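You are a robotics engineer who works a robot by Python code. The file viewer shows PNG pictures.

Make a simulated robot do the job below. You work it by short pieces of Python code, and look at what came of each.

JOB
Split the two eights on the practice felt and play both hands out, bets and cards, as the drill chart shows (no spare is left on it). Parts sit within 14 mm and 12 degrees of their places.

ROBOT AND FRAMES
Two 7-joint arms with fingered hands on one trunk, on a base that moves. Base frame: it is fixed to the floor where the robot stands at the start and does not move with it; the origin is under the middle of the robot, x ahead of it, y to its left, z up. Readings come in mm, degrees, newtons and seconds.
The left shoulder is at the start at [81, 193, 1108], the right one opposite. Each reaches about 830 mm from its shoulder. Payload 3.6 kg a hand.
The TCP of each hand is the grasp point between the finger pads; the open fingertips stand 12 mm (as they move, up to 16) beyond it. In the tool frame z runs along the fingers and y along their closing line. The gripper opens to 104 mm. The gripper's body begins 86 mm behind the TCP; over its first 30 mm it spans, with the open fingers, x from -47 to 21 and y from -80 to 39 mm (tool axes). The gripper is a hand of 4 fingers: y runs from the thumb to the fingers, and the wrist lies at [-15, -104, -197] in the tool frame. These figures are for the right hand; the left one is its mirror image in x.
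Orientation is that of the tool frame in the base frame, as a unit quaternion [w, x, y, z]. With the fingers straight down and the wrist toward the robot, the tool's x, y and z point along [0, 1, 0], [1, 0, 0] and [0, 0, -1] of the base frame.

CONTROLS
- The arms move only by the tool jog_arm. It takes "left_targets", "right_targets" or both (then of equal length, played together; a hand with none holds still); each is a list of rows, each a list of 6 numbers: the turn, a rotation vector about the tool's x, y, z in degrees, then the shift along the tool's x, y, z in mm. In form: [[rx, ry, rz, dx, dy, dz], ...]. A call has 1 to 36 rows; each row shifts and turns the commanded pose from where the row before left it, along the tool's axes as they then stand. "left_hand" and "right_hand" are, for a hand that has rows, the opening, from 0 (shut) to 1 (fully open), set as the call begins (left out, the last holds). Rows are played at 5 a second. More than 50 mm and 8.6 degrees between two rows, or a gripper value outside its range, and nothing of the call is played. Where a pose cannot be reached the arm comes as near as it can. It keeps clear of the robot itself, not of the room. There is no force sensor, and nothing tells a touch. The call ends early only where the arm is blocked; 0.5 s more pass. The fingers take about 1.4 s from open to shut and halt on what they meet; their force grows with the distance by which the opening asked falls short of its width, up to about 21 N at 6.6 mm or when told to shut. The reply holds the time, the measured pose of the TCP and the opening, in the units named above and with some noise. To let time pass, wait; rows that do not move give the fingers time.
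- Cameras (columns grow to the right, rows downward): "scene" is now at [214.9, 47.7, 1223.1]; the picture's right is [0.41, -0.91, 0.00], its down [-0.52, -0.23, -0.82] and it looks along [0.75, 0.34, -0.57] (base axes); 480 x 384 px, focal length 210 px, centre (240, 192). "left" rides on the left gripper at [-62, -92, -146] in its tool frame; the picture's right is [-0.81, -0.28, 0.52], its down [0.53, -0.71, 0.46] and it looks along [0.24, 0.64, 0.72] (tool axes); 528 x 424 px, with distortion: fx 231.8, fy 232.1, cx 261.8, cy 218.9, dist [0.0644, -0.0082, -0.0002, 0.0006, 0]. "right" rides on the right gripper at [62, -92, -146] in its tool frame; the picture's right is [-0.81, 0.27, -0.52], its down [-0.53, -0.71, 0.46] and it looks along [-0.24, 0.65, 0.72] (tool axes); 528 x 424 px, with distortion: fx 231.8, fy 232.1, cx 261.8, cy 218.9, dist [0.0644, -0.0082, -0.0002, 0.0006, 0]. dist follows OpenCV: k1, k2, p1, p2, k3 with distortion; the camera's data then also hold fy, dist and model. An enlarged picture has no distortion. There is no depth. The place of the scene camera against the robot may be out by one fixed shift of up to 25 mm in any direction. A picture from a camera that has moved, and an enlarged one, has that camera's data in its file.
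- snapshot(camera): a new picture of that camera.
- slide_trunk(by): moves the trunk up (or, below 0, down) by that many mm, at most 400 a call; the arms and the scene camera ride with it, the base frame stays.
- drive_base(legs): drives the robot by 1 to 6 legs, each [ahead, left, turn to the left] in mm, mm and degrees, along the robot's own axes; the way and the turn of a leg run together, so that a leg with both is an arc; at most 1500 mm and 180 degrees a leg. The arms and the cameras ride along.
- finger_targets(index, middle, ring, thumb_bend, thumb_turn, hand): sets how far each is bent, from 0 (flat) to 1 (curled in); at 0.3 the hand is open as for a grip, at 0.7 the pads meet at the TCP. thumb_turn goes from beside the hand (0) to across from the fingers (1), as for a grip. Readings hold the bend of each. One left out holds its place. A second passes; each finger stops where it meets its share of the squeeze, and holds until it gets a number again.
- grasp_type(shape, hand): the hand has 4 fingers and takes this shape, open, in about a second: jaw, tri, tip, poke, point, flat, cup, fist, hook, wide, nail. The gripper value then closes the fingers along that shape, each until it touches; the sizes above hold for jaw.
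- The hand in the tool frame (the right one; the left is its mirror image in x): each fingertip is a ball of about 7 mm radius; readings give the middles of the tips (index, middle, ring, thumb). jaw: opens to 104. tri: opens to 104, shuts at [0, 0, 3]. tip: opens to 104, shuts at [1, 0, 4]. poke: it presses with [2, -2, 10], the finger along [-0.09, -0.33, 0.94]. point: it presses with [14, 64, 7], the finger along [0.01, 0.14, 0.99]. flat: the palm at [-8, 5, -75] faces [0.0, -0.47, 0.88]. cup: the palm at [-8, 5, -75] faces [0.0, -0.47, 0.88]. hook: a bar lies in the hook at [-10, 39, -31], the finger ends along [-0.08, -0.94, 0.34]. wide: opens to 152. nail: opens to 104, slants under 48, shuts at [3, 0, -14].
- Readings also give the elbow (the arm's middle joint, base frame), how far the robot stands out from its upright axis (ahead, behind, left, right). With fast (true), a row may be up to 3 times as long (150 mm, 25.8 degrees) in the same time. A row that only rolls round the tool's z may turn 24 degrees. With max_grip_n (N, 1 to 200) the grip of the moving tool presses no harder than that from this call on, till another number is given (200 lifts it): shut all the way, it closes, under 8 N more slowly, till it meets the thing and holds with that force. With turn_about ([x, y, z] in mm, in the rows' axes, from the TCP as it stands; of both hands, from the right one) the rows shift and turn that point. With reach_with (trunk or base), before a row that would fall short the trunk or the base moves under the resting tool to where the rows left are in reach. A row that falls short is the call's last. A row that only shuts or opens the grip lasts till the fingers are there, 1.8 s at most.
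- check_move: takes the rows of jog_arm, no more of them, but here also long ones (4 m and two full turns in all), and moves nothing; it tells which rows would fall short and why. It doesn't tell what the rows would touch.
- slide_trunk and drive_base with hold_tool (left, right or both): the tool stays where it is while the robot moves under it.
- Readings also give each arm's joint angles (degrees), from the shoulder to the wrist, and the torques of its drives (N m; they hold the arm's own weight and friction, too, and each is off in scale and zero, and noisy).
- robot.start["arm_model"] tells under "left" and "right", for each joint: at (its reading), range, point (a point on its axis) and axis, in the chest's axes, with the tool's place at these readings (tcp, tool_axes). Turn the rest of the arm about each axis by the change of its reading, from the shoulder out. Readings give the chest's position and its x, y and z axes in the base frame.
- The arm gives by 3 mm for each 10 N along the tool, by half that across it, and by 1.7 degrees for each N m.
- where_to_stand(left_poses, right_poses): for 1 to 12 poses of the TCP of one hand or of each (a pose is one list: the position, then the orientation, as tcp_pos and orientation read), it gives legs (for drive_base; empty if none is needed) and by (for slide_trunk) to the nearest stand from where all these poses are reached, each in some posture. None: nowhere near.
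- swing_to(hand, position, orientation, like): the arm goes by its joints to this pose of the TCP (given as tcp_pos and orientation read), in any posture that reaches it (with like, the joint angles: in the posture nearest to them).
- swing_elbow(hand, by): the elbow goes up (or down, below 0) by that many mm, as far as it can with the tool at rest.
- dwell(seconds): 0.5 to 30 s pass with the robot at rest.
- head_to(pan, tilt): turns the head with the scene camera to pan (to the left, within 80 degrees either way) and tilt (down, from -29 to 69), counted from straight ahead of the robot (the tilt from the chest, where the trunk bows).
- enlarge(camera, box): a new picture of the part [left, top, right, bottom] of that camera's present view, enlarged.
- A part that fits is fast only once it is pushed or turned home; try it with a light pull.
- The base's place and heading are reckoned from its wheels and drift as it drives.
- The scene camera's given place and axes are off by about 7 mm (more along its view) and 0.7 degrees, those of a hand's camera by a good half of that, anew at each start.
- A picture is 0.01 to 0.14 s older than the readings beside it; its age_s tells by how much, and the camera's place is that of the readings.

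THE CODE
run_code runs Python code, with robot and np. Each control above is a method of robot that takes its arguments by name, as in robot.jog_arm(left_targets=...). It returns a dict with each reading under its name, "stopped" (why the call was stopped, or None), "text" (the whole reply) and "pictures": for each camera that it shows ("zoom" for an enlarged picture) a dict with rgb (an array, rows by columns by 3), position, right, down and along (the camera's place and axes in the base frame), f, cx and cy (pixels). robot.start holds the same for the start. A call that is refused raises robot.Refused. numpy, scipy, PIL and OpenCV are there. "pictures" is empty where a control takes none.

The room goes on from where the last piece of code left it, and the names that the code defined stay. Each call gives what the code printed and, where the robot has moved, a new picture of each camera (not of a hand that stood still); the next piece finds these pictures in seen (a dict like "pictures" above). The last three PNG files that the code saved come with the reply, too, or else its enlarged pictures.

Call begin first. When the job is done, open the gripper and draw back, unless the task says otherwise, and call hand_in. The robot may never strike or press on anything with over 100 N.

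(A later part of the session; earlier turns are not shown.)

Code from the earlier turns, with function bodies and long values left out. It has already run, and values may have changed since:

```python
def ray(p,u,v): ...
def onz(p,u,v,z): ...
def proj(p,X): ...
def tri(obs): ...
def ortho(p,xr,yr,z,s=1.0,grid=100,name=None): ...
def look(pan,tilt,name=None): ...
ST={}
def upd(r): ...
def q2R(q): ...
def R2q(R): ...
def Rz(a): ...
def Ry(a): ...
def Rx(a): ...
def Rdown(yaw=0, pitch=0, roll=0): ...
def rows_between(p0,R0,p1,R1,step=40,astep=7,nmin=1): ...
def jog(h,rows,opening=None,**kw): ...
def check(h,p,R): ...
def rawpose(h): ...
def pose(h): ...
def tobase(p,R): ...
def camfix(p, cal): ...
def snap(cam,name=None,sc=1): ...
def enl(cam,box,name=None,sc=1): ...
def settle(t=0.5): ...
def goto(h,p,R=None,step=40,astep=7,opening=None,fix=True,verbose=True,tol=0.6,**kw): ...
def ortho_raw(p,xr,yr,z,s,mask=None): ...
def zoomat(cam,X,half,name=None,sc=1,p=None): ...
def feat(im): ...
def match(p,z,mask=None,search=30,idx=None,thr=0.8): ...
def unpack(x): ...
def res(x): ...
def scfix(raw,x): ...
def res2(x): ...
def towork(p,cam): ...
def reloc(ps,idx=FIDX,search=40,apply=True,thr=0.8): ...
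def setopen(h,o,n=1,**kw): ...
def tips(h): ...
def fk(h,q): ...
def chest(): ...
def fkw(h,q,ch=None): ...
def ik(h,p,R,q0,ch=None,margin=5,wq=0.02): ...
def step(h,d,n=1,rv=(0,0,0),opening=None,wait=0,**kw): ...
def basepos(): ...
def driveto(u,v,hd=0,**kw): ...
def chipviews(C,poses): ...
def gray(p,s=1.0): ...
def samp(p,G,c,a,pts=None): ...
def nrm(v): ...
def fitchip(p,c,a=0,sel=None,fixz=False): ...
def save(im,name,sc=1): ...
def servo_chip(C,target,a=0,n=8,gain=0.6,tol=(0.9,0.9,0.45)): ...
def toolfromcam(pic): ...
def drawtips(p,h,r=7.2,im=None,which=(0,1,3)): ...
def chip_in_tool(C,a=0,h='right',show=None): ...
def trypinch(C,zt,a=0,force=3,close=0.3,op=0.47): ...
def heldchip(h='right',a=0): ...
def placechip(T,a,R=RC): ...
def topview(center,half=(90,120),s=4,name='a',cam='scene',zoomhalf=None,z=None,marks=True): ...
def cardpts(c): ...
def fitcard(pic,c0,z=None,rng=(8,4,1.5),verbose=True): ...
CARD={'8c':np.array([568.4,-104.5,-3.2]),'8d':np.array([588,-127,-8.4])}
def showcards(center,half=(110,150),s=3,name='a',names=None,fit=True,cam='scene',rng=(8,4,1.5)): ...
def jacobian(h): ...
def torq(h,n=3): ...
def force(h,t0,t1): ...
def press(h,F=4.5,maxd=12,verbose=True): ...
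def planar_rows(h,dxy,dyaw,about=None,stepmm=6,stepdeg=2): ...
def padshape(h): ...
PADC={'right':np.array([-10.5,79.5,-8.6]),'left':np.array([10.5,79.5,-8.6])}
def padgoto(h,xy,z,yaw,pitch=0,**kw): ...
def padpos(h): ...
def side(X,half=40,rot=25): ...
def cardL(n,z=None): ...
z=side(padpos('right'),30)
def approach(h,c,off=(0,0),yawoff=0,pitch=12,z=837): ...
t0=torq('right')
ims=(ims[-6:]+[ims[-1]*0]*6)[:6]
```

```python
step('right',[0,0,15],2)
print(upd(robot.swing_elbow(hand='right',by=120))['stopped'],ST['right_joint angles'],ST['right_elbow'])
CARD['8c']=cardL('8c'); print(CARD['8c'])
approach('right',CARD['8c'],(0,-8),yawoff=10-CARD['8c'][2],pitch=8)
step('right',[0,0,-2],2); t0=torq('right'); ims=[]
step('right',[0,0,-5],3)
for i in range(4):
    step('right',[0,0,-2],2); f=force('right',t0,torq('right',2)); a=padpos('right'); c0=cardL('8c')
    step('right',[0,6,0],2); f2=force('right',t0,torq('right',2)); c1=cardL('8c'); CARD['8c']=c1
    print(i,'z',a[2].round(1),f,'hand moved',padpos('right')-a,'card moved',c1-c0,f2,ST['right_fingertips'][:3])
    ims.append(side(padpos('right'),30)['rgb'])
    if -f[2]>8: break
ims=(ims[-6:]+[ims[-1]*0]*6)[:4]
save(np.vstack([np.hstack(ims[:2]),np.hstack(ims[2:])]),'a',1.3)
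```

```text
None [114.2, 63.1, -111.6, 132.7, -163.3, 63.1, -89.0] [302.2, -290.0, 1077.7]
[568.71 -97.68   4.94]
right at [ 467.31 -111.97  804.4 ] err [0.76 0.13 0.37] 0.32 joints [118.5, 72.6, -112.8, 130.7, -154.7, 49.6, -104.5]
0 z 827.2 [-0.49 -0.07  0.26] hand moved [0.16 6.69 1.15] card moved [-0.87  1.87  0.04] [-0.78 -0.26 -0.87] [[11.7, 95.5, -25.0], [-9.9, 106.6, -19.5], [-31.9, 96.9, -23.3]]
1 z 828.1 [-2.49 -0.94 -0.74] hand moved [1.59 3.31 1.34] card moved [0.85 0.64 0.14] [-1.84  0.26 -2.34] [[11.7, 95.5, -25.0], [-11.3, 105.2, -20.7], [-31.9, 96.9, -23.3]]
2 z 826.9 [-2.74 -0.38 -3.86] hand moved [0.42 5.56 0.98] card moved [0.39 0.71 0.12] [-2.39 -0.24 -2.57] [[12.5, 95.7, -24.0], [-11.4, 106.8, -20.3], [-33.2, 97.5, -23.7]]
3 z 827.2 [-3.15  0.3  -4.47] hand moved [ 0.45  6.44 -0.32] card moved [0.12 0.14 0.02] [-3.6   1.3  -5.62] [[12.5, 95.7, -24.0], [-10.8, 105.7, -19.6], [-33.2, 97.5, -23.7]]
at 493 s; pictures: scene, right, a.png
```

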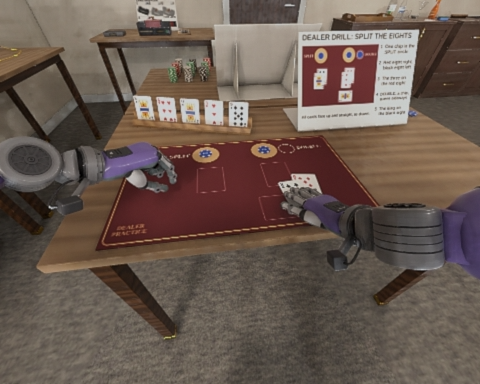

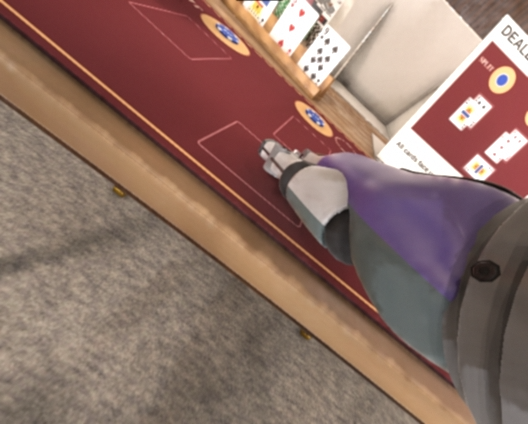

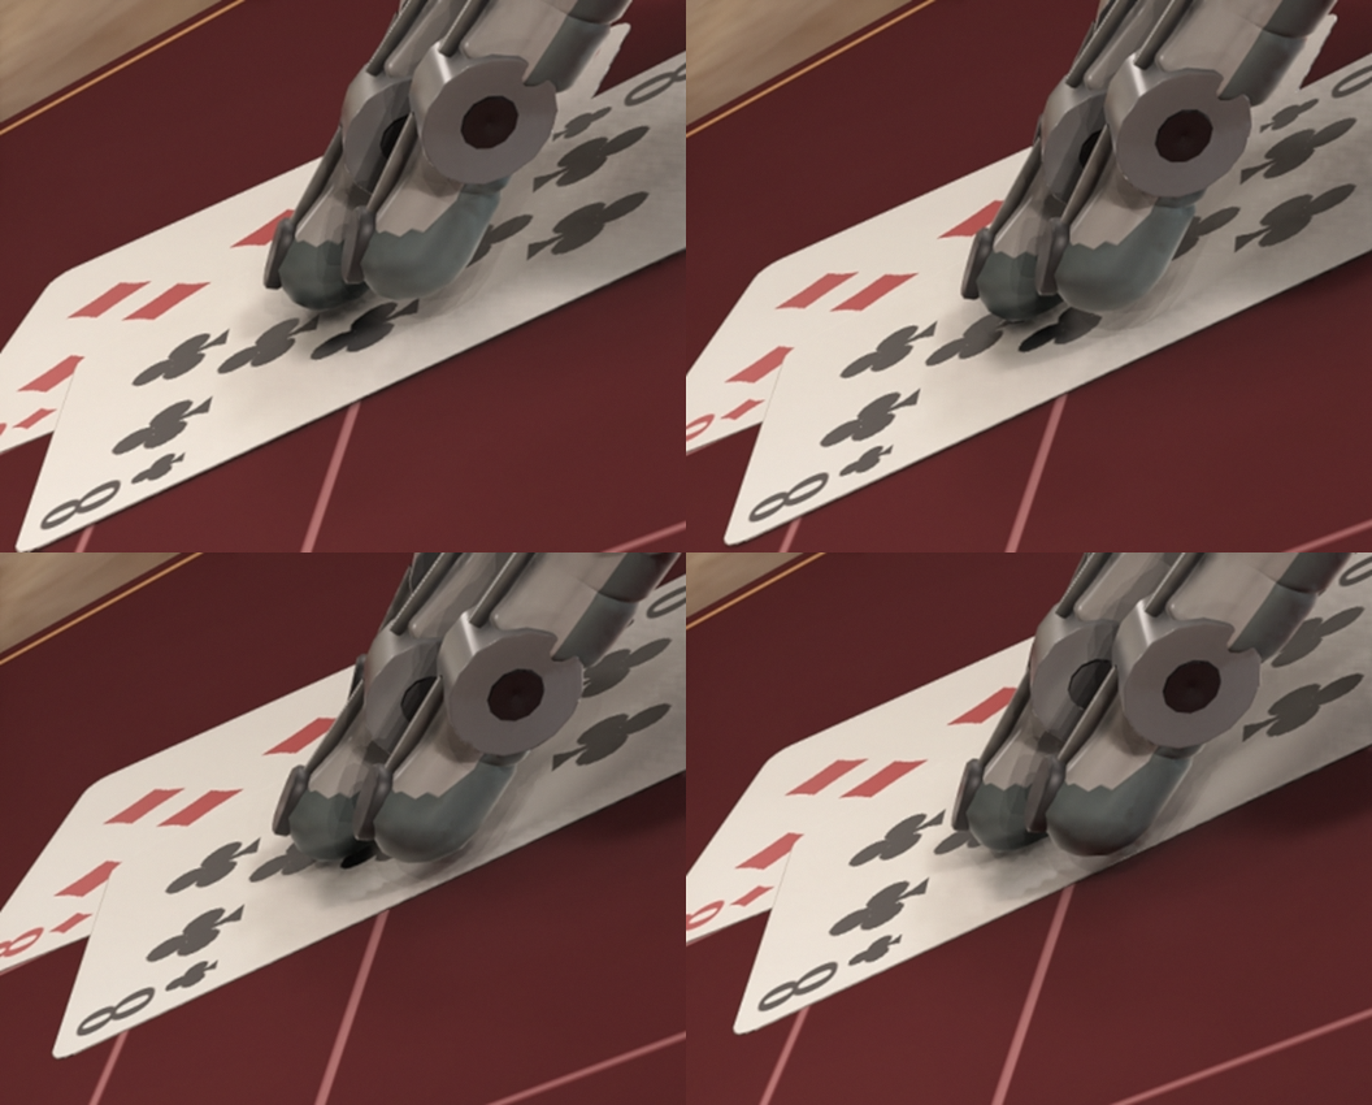

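```python
def jacobian(h,pt=None):
    pt=np.zeros(3) if pt is None else pt
    q=np.array(ST[h+'_joint angles']); p,R,_=fkw(h,q); p=p+R@pt; J=[]
    for i in range(7):
        d=np.zeros(7); d[i]=0.01; p2,R2,_=fkw(h,q+d); J.append((p2+R2@pt-p)/np.radians(0.01)/1000)
    return np.array(J)
def force(h,t0,t1,pt='pad'):
    J=jacobian(h,PADC[h] if isinstance(pt,str) else pt); w=np.array([1,1,1,1,4,4,4.])
    return np.linalg.lstsq(J*w[:,None],(t1-t0)*w,rcond=None)[0]
for d,n in [((0,-8,0),4),((0,-8,0),4),((0,8,0),4),((0,-8,0),1),((8,0,0),3),((-8,0,0),3),((-8,0,0),3),((8,0,0),3)]:
    a=padpos('right'); c0=cardL('8c')
    step('right',d,n); fi=force('right',t0,np.array(ST['right_joint torques'])); f2=force('right',t0,torq('right',2)); c1=cardL('8c'); CARD['8c']=c1
    print(d,'hand',padpos('right')-a,'card',c1-c0,'F',fi,f2)
save(side(padpos('right'),30)['rgb'],'a',2)
```

```text
(0, -8, 0) hand [ 0.31 -4.77  2.95] card [-2.69  5.15  0.08] F [-4.47 -2.82 -3.04] [-3.67 -3.46 -3.83]
(0, -8, 0) hand [ 0.38 -9.24 -3.09] card [ 0.02 -0.39 -0.24] F [-2.74 -2.76 -4.15] [-2.24 -2.47 -3.9 ]
(0, 8, 0) hand [-1.23  4.02  0.02] card [-0.16  0.76 -0.  ] F [-3.13  0.4  -3.89] [-2.84  0.84 -4.17]
(0, -8, 0) hand [-1.05 -2.28  0.52] card [ 0.34 -0.89 -0.14] F [-2.8  -1.54 -3.38] [-1.9  -2.13 -4.03]
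(8, 0, 0) hand [ 7.81 -2.98  0.17] card [ 0.3   0.14 -0.04] F [-0.94 -1.64 -4.29] [-0.12 -0.34 -5.17]
(-8, 0, 0) hand [-6.85 -0.5   2.86] card [-1.65 -0.12 -0.29] F [-5.18 -1.21 -2.17] [-4.74 -1.08 -2.67]
(-8, 0, 0) hand [-7.74  0.   -3.89] card [-2.54 -0.   -0.58] F [-5.84 -1.28 -4.15] [-3.43 -1.03 -2.46]
(8, 0, 0) hand [ 7.96 -0.5   1.23] card [0.61 0.28 0.14] F [-1.34 -0.97 -3.9 ] [-1.23 -1.01 -4.23]
at 510 s; pictures: scene, right, a.png
```

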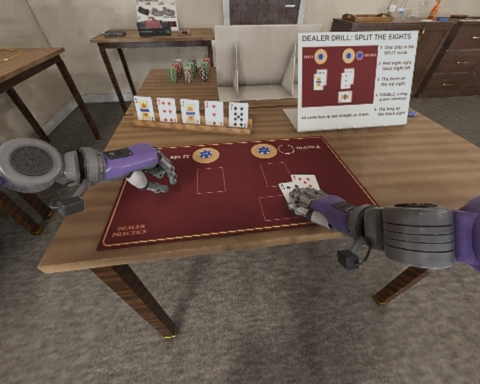

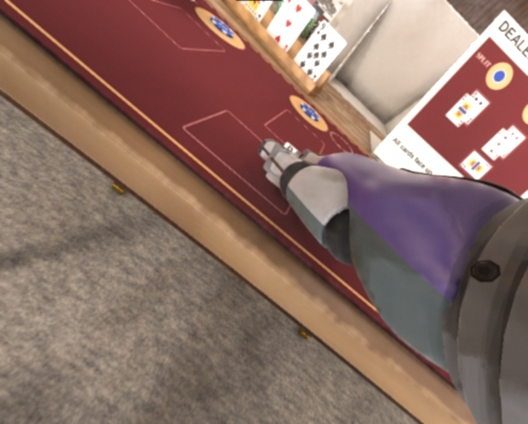

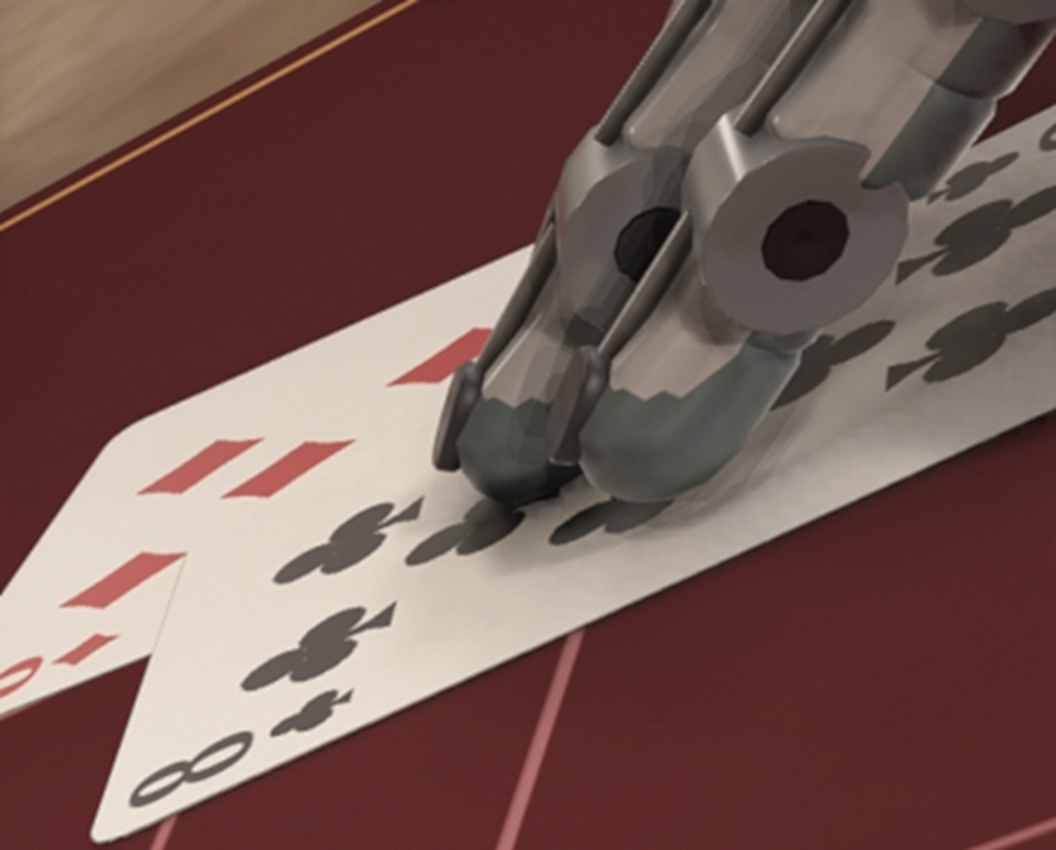

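```python
step('right',[0,0,30],3)
goto('right',[520,-200,900],Rdown(5,0),fix=False)
upd(robot.grasp_type(shape='tri',hand='right'))
reloc([snap('scene'),snap('left')])
zz=showcards((590,-80),names=['8c','8d'],name='b')
def cage_pose(c,off=(0,0),yawoff=0,pitch=0.7):
    xy=np.array(c[:2])+Rz(c[2])[:2,:2]@np.array(off,float); return xy,Rdown(c[2]+yawoff,pitch)
xy,R=cage_pose(CARD['8c'],(0,15))
goto('right',[xy[0],xy[1],865],R,opening=0.8,fix=False)
goto('right',[xy[0],xy[1],843.5],R,step=8,fix=False)
print(ST['right_fingertips'])
zL=zoomat('left',[xy[0],xy[1],832],50,'a',2)
```

```text
right at [ 519.38 -201.59  901.7 ] err [-0.62 -1.59  1.7 ] 0.26 joints [132.7, 76.3, -104.0, 114.7, -112.8, 55.2, -138.8]
reloc n 10 shift at centre [ 0.85 -0.67] yaw 0.1 rms 0.73
8c card [563.14 -92.58   3.96] edge pts 72 of 138
   off target [ -83.16 -209.28    3.96]
8d card [ 589.03 -126.81   -8.37] edge pts 73 of 138
   off target [-57.07 -63.21  -8.37]
right at [564.17 -78.4  864.3 ] err [ 2.06 -0.78 -0.7 ] 0.25 joints [127.6, 53.5, -106.5, 110.4, -125.9, 57.7, -113.8]
right at [561.82 -76.12 842.6 ] err [-0.29  1.5  -0.9 ] 0.25 joints [124.8, 53.1, -107.1, 110.3, -129.4, 56.5, -111.6]
[[8.8, 48.3, 3.7], [-9.3, 49.1, 3.4], [-25.9, -7.2, -54.6], [0.2, -50.3, 3.2]]
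at 517 s; pictures: scene, right, b.png, a.png
```

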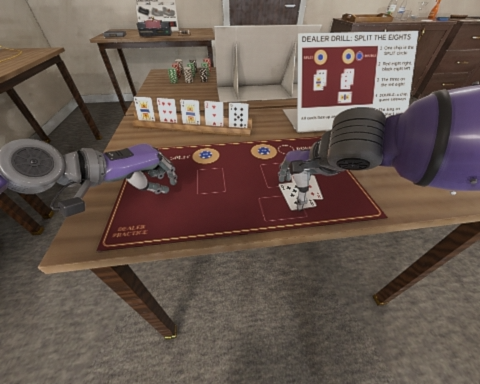

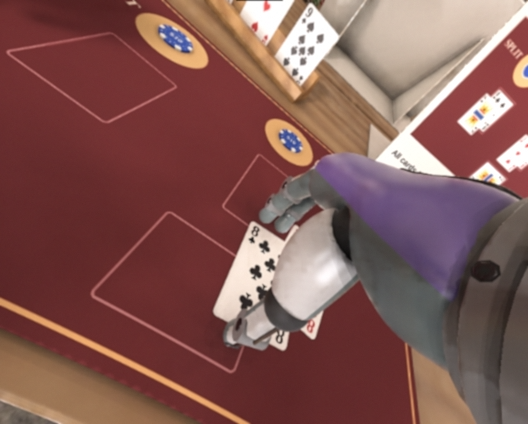

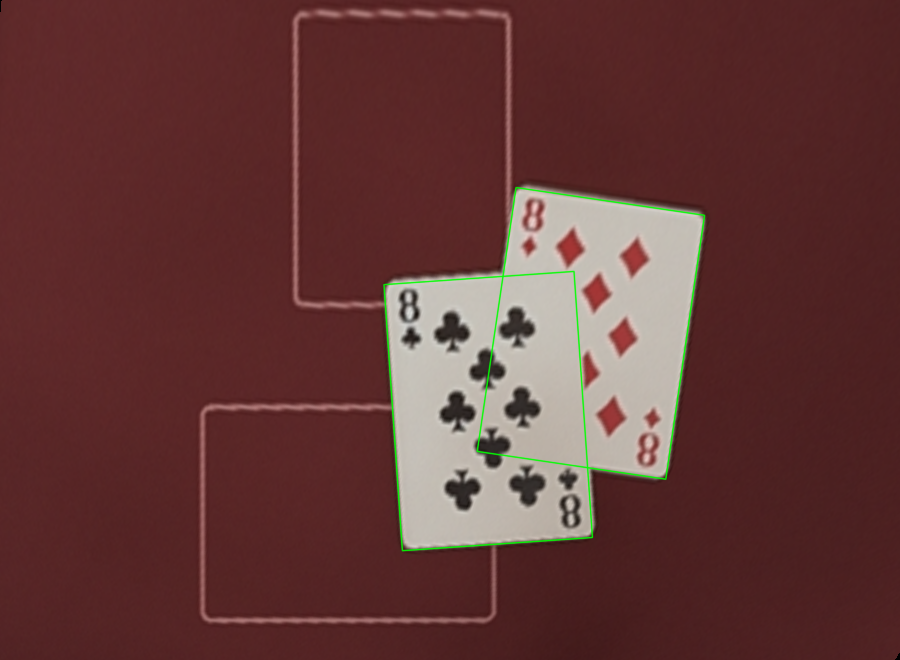

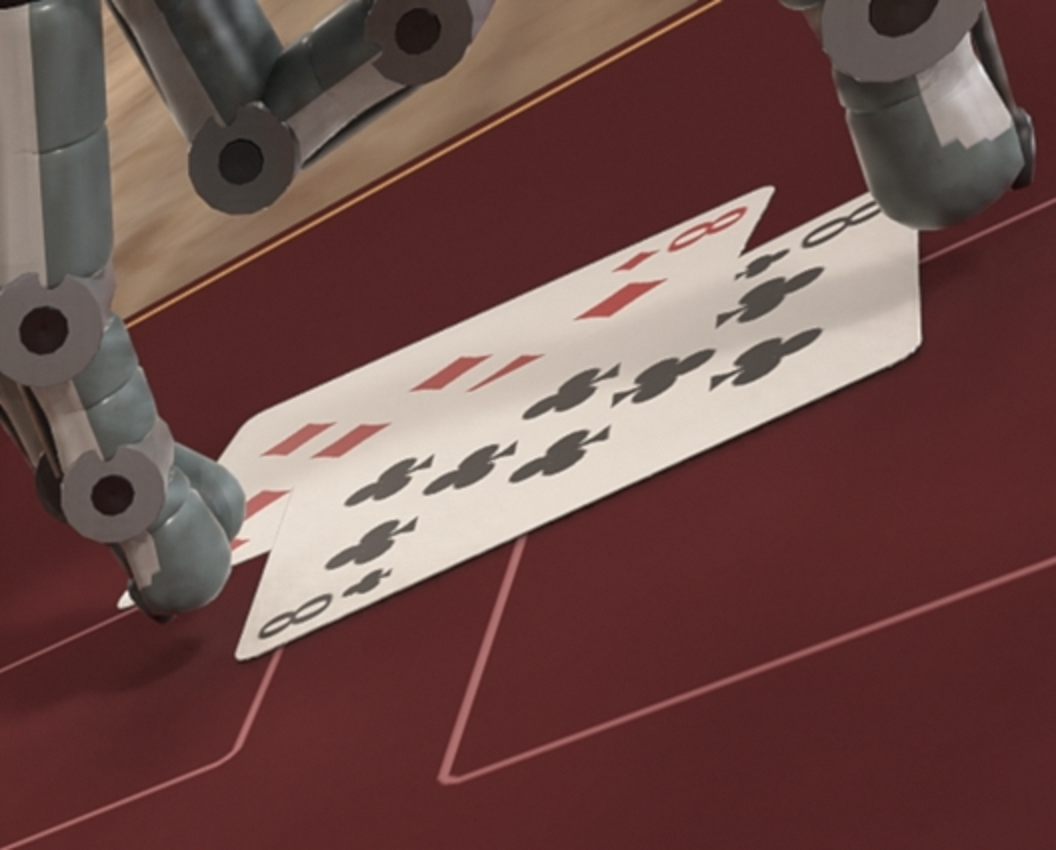

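```python
PADC['right']=np.zeros(3)
setopen('right',0.88); settle()
t0=press('right',F=2.2,maxd=10)
i1=zoomat('left',[xy[0],xy[1],832],50)['rgb']
setopen('right',0.72,max_grip_n=1.5); settle(1)
print(ST['right_opening'],ST['right_fingertips'],force('right',t0,torq('right')),pose('right')[0])
i2=zoomat('left',[xy[0],xy[1],832],50)['rgb']
c0=cardL('8c'); a=pose('right')[0]
jog('right',planar_rows('right',(0,20),0,stepmm=4)); settle()
c1=cardL('8c'); print('hand',pose('right')[0]-a,'card',c1-c0,force('right',t0,torq('right')))
i3=zoomat('left',[xy[0],xy[1],832],50)['rgb']
save(np.hstack([i1,i2]),'a',1.5); save(i3,'b',2)
```

```text
pressed 7.5 [-0.03  0.12 -2.32] [560.28 -75.66 834.3 ]
73.8 [[8.0, 44.2, 3.3], [-8.6, 47.0, 3.1], [-24.7, -6.7, -57.9], [0.6, -45.5, 2.8]] [ 0.    0.07 -2.79] [560.2  -75.54 834.5 ]
hand [ 1.05 19.35 -0.1 ] card [-5.51 -0.55 -1.65] [-0.1   0.62 -1.93]
at 534 s; pictures: scene, right, a.png, b.png
```

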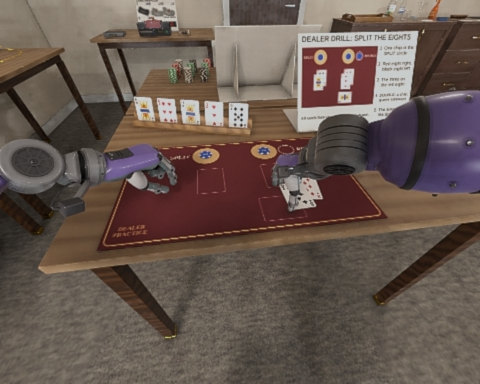

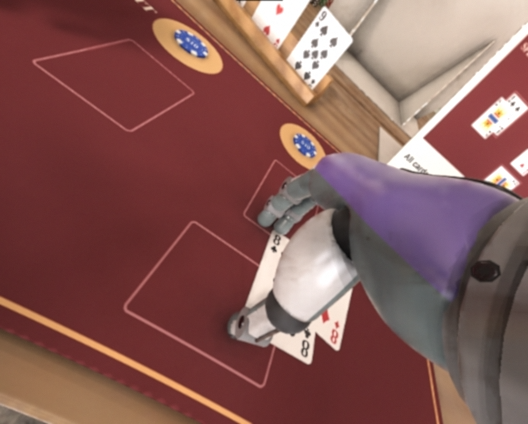

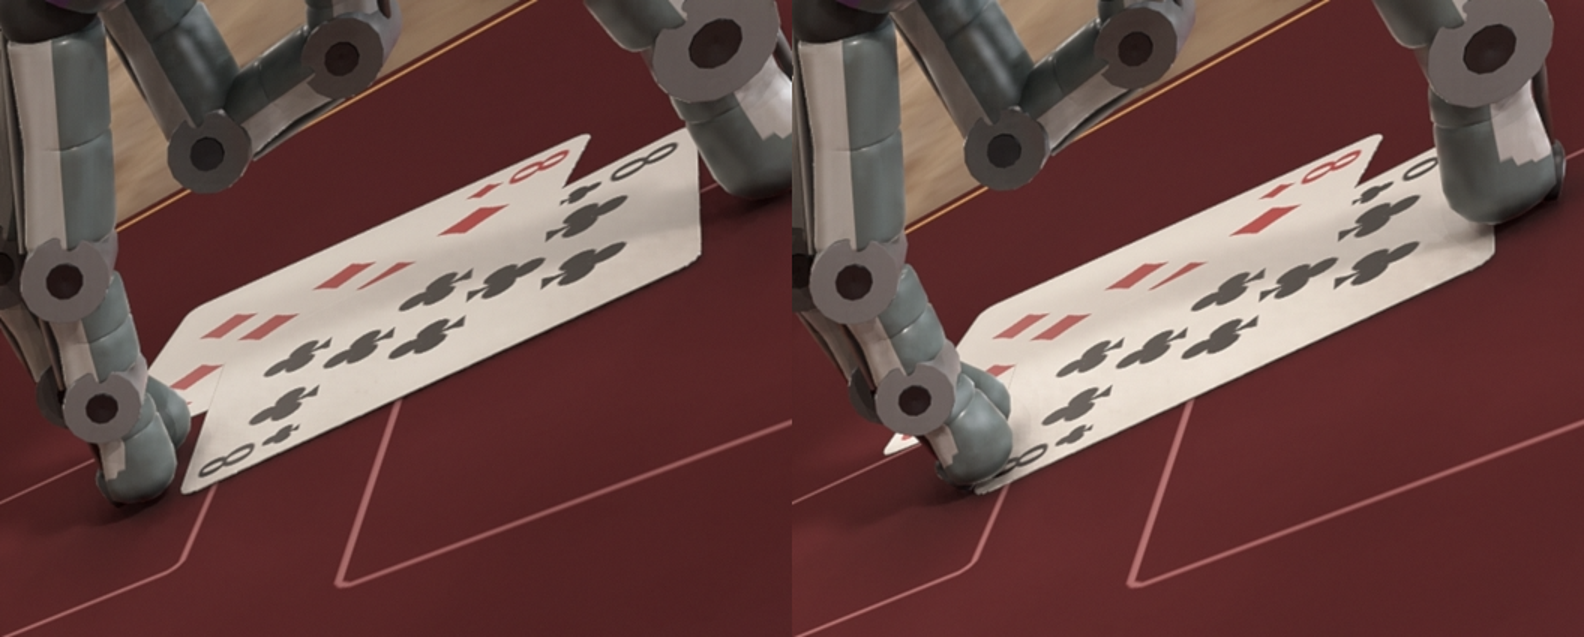

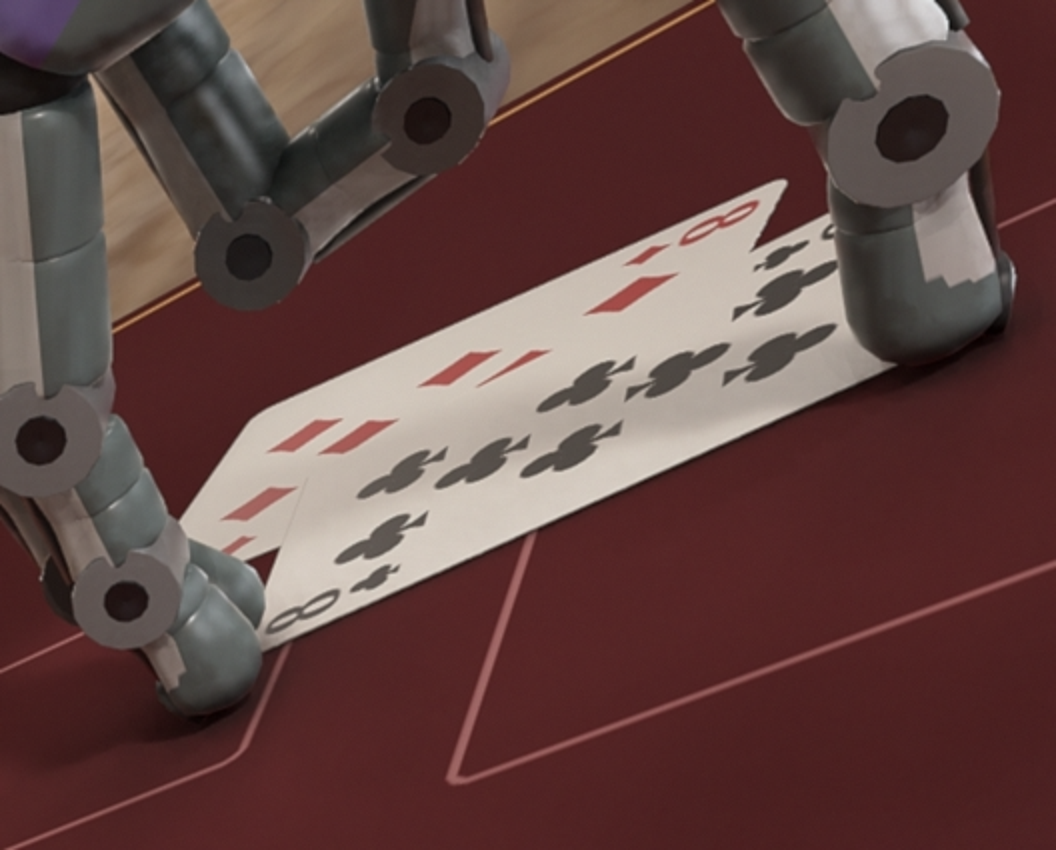

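```python
step('right',[0,0,25],3)
upd(robot.grasp_type(shape='tip',hand='right'))
goto('right',[560,-200,880],Rdown(4,0),opening=0.4,fix=False,max_grip_n=200)
reloc([snap('scene'),snap('right')])
zz=showcards((590,-80),names=['8c','8d'],name='b')
xy,R=cage_pose(CARD['8c'],(0,-31.75-11))
goto('right',[xy[0],xy[1],860],R,fix=False)
goto('right',[xy[0],xy[1],843.5],R,step=8,fix=False)
t0=press('right',F=4,maxd=10)
i1=zoomat('left',[xy[0],xy[1]+20,832],45)['rgb']
c0=cardL('8c'); a=pose('right')[0]
jog('right',planar_rows('right',Rz(CARD['8c'][2])[:2,:2]@[0,22],0,stepmm=3)); settle()
CARD['8c']=c0+[0,8,0]
c1=cardL('8c'); print('hand',pose('right')[0]-a,'card',c1-c0,force('right',t0,torq('right')))
i2=zoomat('left',[xy[0],xy[1]+20,832],45)['rgb']
save(np.hstack([i1,i2]),'a',1.5)
```

```text
right at [ 558.55 -199.61  879.3 ] err [-1.45  0.39 -0.7 ] 0.51 joints [128.5, 69.2, -105.2, 105.6, -114.5, 50.9, -137.0]
reloc n 11 shift at centre [-0.97  0.32] yaw -0.15 rms 0.3
8c card [561.45 -92.41   2.6 ] edge pts 81 of 138
   off target [ -84.85 -209.11    2.6 ]
8d card [ 587.52 -126.27   -8.47] edge pts 77 of 138
   off target [-58.58 -62.67  -8.47]
right at [ 565.5  -133.99  862.7 ] err [2.11 1.13 2.7 ] 0.2 joints [127.2, 61.1, -104.8, 108.8, -122.9, 54.9, -122.3]
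right at [ 561.89 -137.16  843.3 ] err [-1.5  -2.04 -0.2 ] 0.4 joints [124.8, 61.3, -105.4, 109.0, -126.0, 53.3, -121.0]
pressed 4.5 [ 0.62  0.12 -4.59] [ 562.29 -135.91  836.  ]
hand [-1.9  20.15  1.  ] card [ 1.56  8.   -6.15] [ 0.02  0.37 -3.15]
at 551 s; pictures: scene, right, b.png, a.png
```

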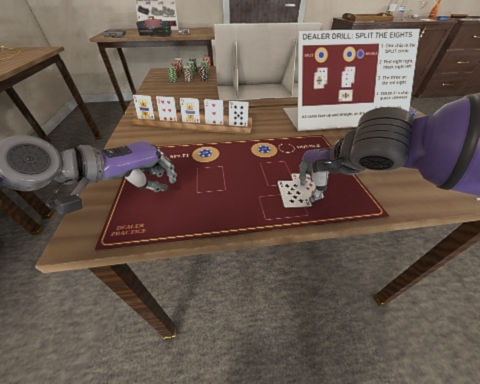

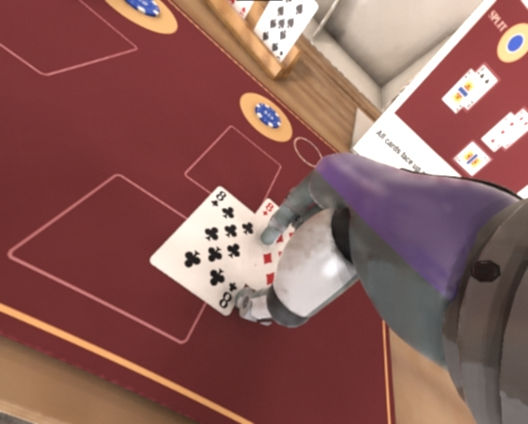

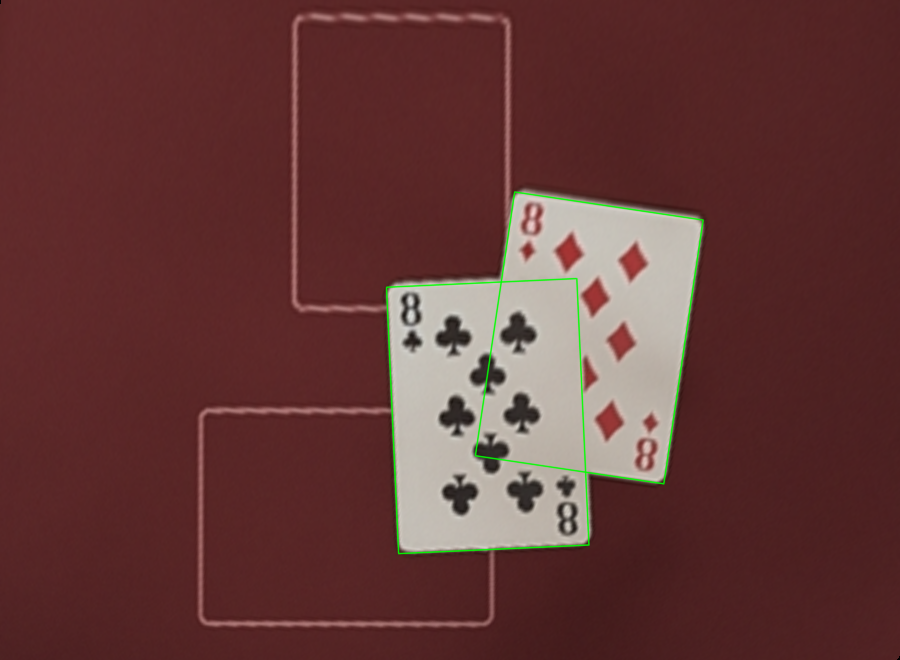

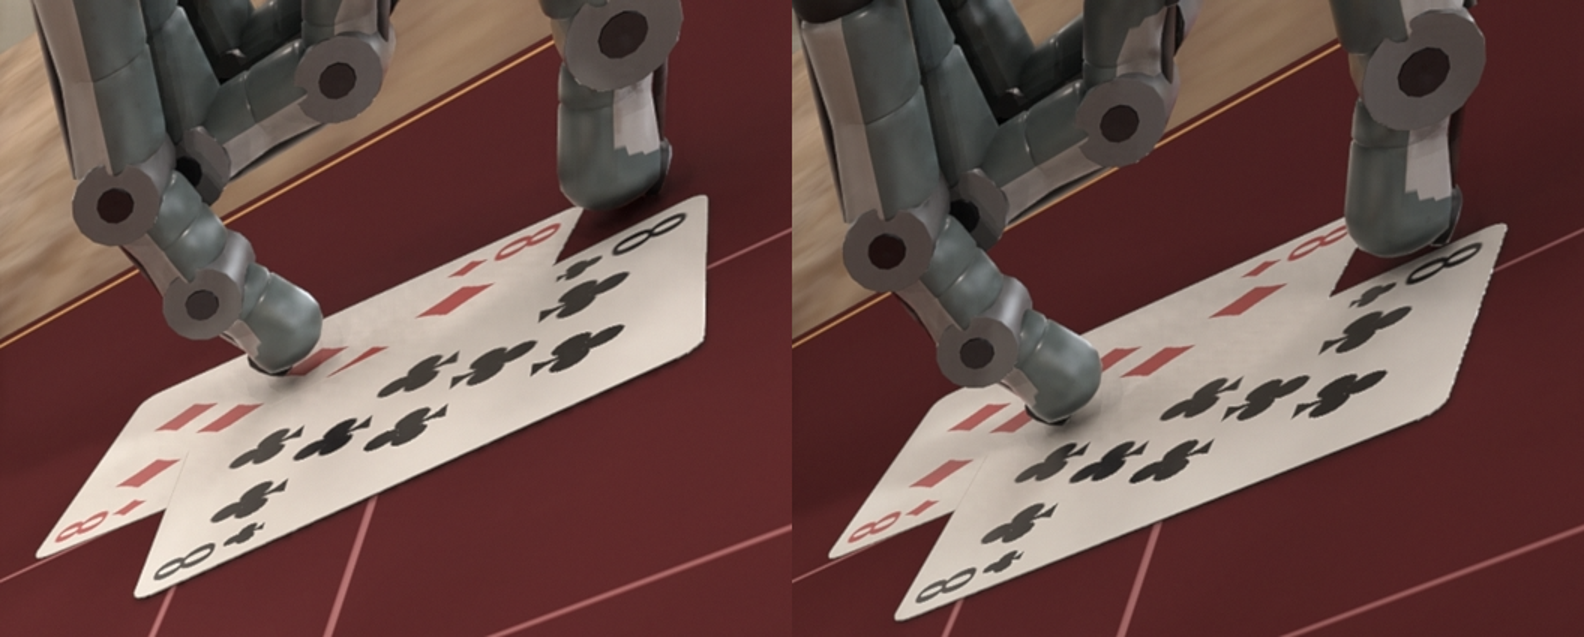

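```python
CARD['8c']=c1; ims=[]
for i in range(3):
    c0=CARD['8c']; a=pose('right')[0]
    jog('right',planar_rows('right',(0,8),0,stepmm=3)); settle()
    CARD['8c']=c0+[0,6,0]
    c1=cardL('8c'); CARD['8c']=c1; print('hand',pose('right')[0]-a,'card',c1-c0,force('right',t0,torq('right')))
    ims.append(zoomat('left',pose('right')[0],40)['rgb'])
save(np.hstack(ims),'a',1.1)
zR=zoomat('right',pose('right')[0],100,'b',2)
```

```text
hand [-0.56  8.65 -0.1 ] card [ 2.3   5.14 -6.32] [-0.67 -0.24 -2.73]
hand [ 0.14  9.   -1.1 ] card [ 1.91  4.58 -5.81] [-0.82  0.06 -3.22]
hand [-0.3   7.56 -0.7 ] card [ 2.01  3.72 -5.06] [-0.68  0.62 -3.37]
at 560 s; pictures: scene, right, a.png, b.png
```

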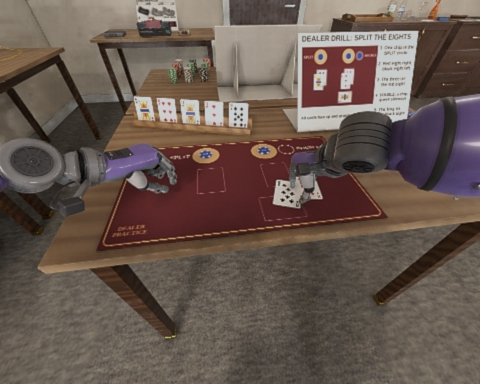

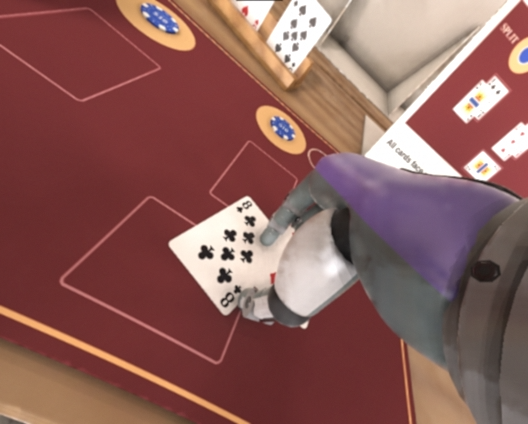

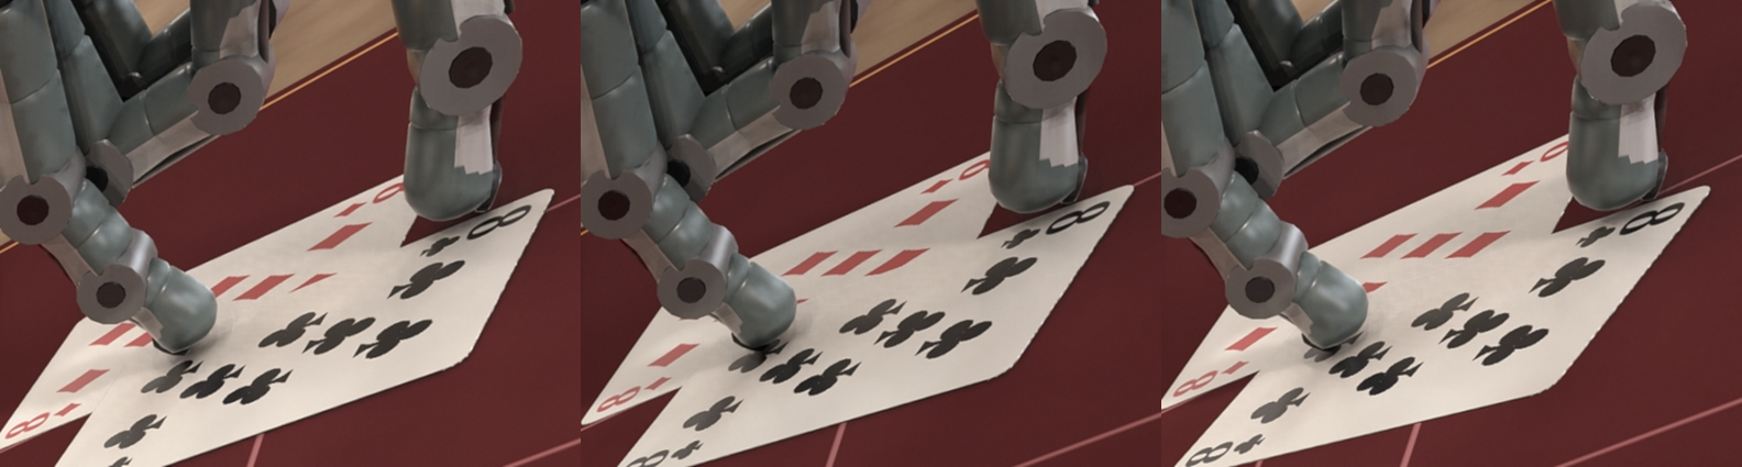

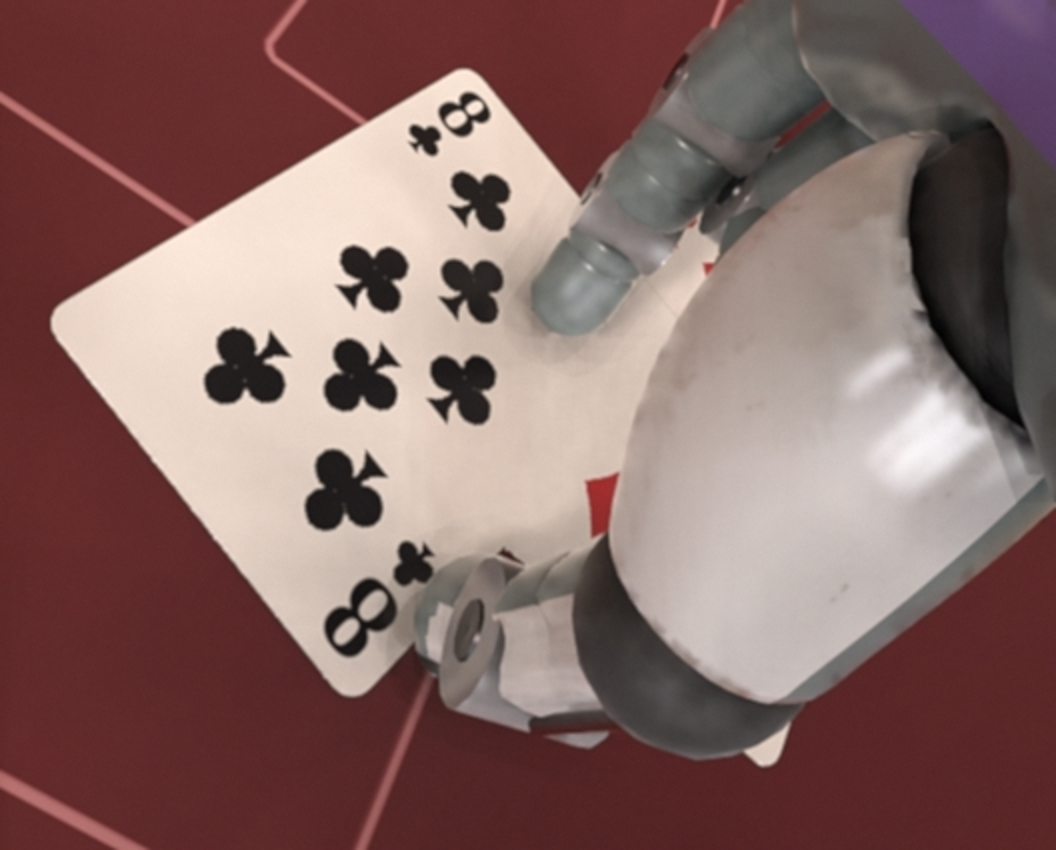

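```python
step('right',[0,-4,0],2); step('right',[0,0,20],3)
def twoforce(h,t0,t1,pts):
    w=np.array([1,1,1,1,5,5,5.])
    Js=[jacobian(h,np.array(p,float)) for p in pts]; Jm=np.mean(Js,0)
    A=np.stack([-J[:,2] for J in Js]+[Jm[:,0],Jm[:,1]],-1)
    return np.linalg.lstsq(np.vstack([A*w[:,None],np.c_[np.zeros((2,len(pts))),np.eye(2)*0.03]]),np.r_[(t1-t0)*w,0,0],rcond=None)[0]
NP=[(0,31,12),(0,-31,12)]
def pitchof(h):
    R=pose(h)[1]; return np.degrees(np.arcsin(R[2,1]))
for pit in (0,-1,-2):
    goto('right',[580,-200,848],Rdown(0,pit),fix=False,verbose=False)
    step('right',[0,0,-6],2); t0=torq('right',4)
    for i in range(8):
        step('right',[0,0,-1.2]); f=twoforce('right',t0,torq('right',3),NP)
        if f[:2].sum()>0.7: print(pit,round(pitchof('right'),2),pose('right')[0][2].round(1),f)
        if f[:2].sum()>5.5: break
    step('right',[0,0,12],2)
```

```text
0 0.23 836.7 [ 0.41  0.44 -0.25 -0.24]
0 0.16 835.1 [ 5.53 -2.6   1.14 -0.52]
0 0.25 835.8 [ 0.72  4.82 -0.19  0.09]
-1 -0.64 837.7 [-2.87  5.02 -1.7   0.02]
-1 -0.55 836.0 [ 1.39  2.34 -0.83  0.53]
-1 -0.32 835.7 [4.65 1.24 0.68 1.52]
-2 -1.93 837.3 [-1.3   2.66 -0.94 -0.13]
-2 -1.54 837.6 [-0.93  4.39 -0.44 -0.1 ]
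-2 -1.43 837.2 [-1.5   6.39 -0.81 -0.31]
-2 -1.36 836.7 [2.54 3.96 0.74 0.45]
at 623 s; pictures: scene, right
```

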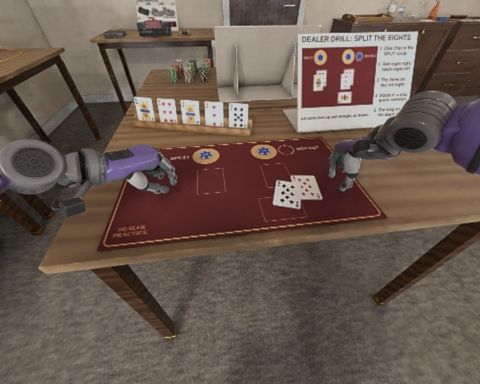

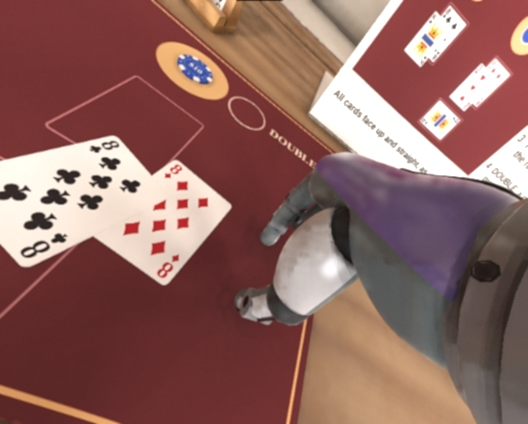

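```python
goto('right',[580,-230,880],Rdown(0,0),fix=False,verbose=False)
zz=showcards((590,-80),names=['8c','8d'],name='b')
xy,R=cage_pose(CARD['8c'],(0,-31.75-11),pitch=-0.8)
goto('right',[xy[0],xy[1],860],R,fix=False)
goto('right',[xy[0],xy[1],843.5],R,step=8,fix=False)
t0=press('right',F=5,maxd=10); print(pitchof('right'))
ims=[zoomat('left',pose('right')[0],40)['rgb']]
CARD['8c']=cardL('8c')
for i in range(2):
    c0=CARD['8c']; a=pose('right')[0]; d=Rz(c0[2])[:2,:2]@[0,10]
    jog('right',planar_rows('right',d,0,stepmm=3)); settle()
    CARD['8c']=c0+np.r_[d*0.6,0]
    c1=cardL('8c'); CARD['8c']=c1; print('hand',pose('right')[0]-a,'card',c1-c0,force('right',t0,torq('right')),pitchof('right'))
    ims.append(zoomat('left',pose('right')[0],40)['rgb'])
save(np.hstack(ims),'a',1.1)
```

```text
8c card [569.41 -71.5  -20.69] edge pts 88 of 138
   off target [ -76.89 -188.2   -20.69]
8d card [ 587.45 -125.89   -8.45] edge pts 94 of 138
   off target [-58.65 -62.29  -8.45]
right at [ 548.91 -111.25  860.5 ] err [-5.4   0.24  0.5 ] 0.25 joints [125.5, 53.5, -103.6, 112.8, -129.5, 75.4, -91.5]
right at [ 557.09 -111.41  843.7 ] err [2.78 0.09 0.2 ] 0.25 joints [123.3, 52.0, -104.1, 110.1, -131.3, 73.4, -91.2]
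pressed 7.0 [-0.65  0.1  -4.3 ] [ 558.8  -110.67  837.6 ]
-0.17277513390471644
hand [ 2.47  8.46 -1.1 ] card [1.46 1.66 2.36] [-0.38  0.13 -4.01] -0.4095972323641561
hand [ 4.49 11.38 -0.9 ] card [5.37 6.98 8.16] [-1.14  0.08 -3.85] -0.4096364676023406
at 643 s; pictures: scene, right, b.png, a.png
```

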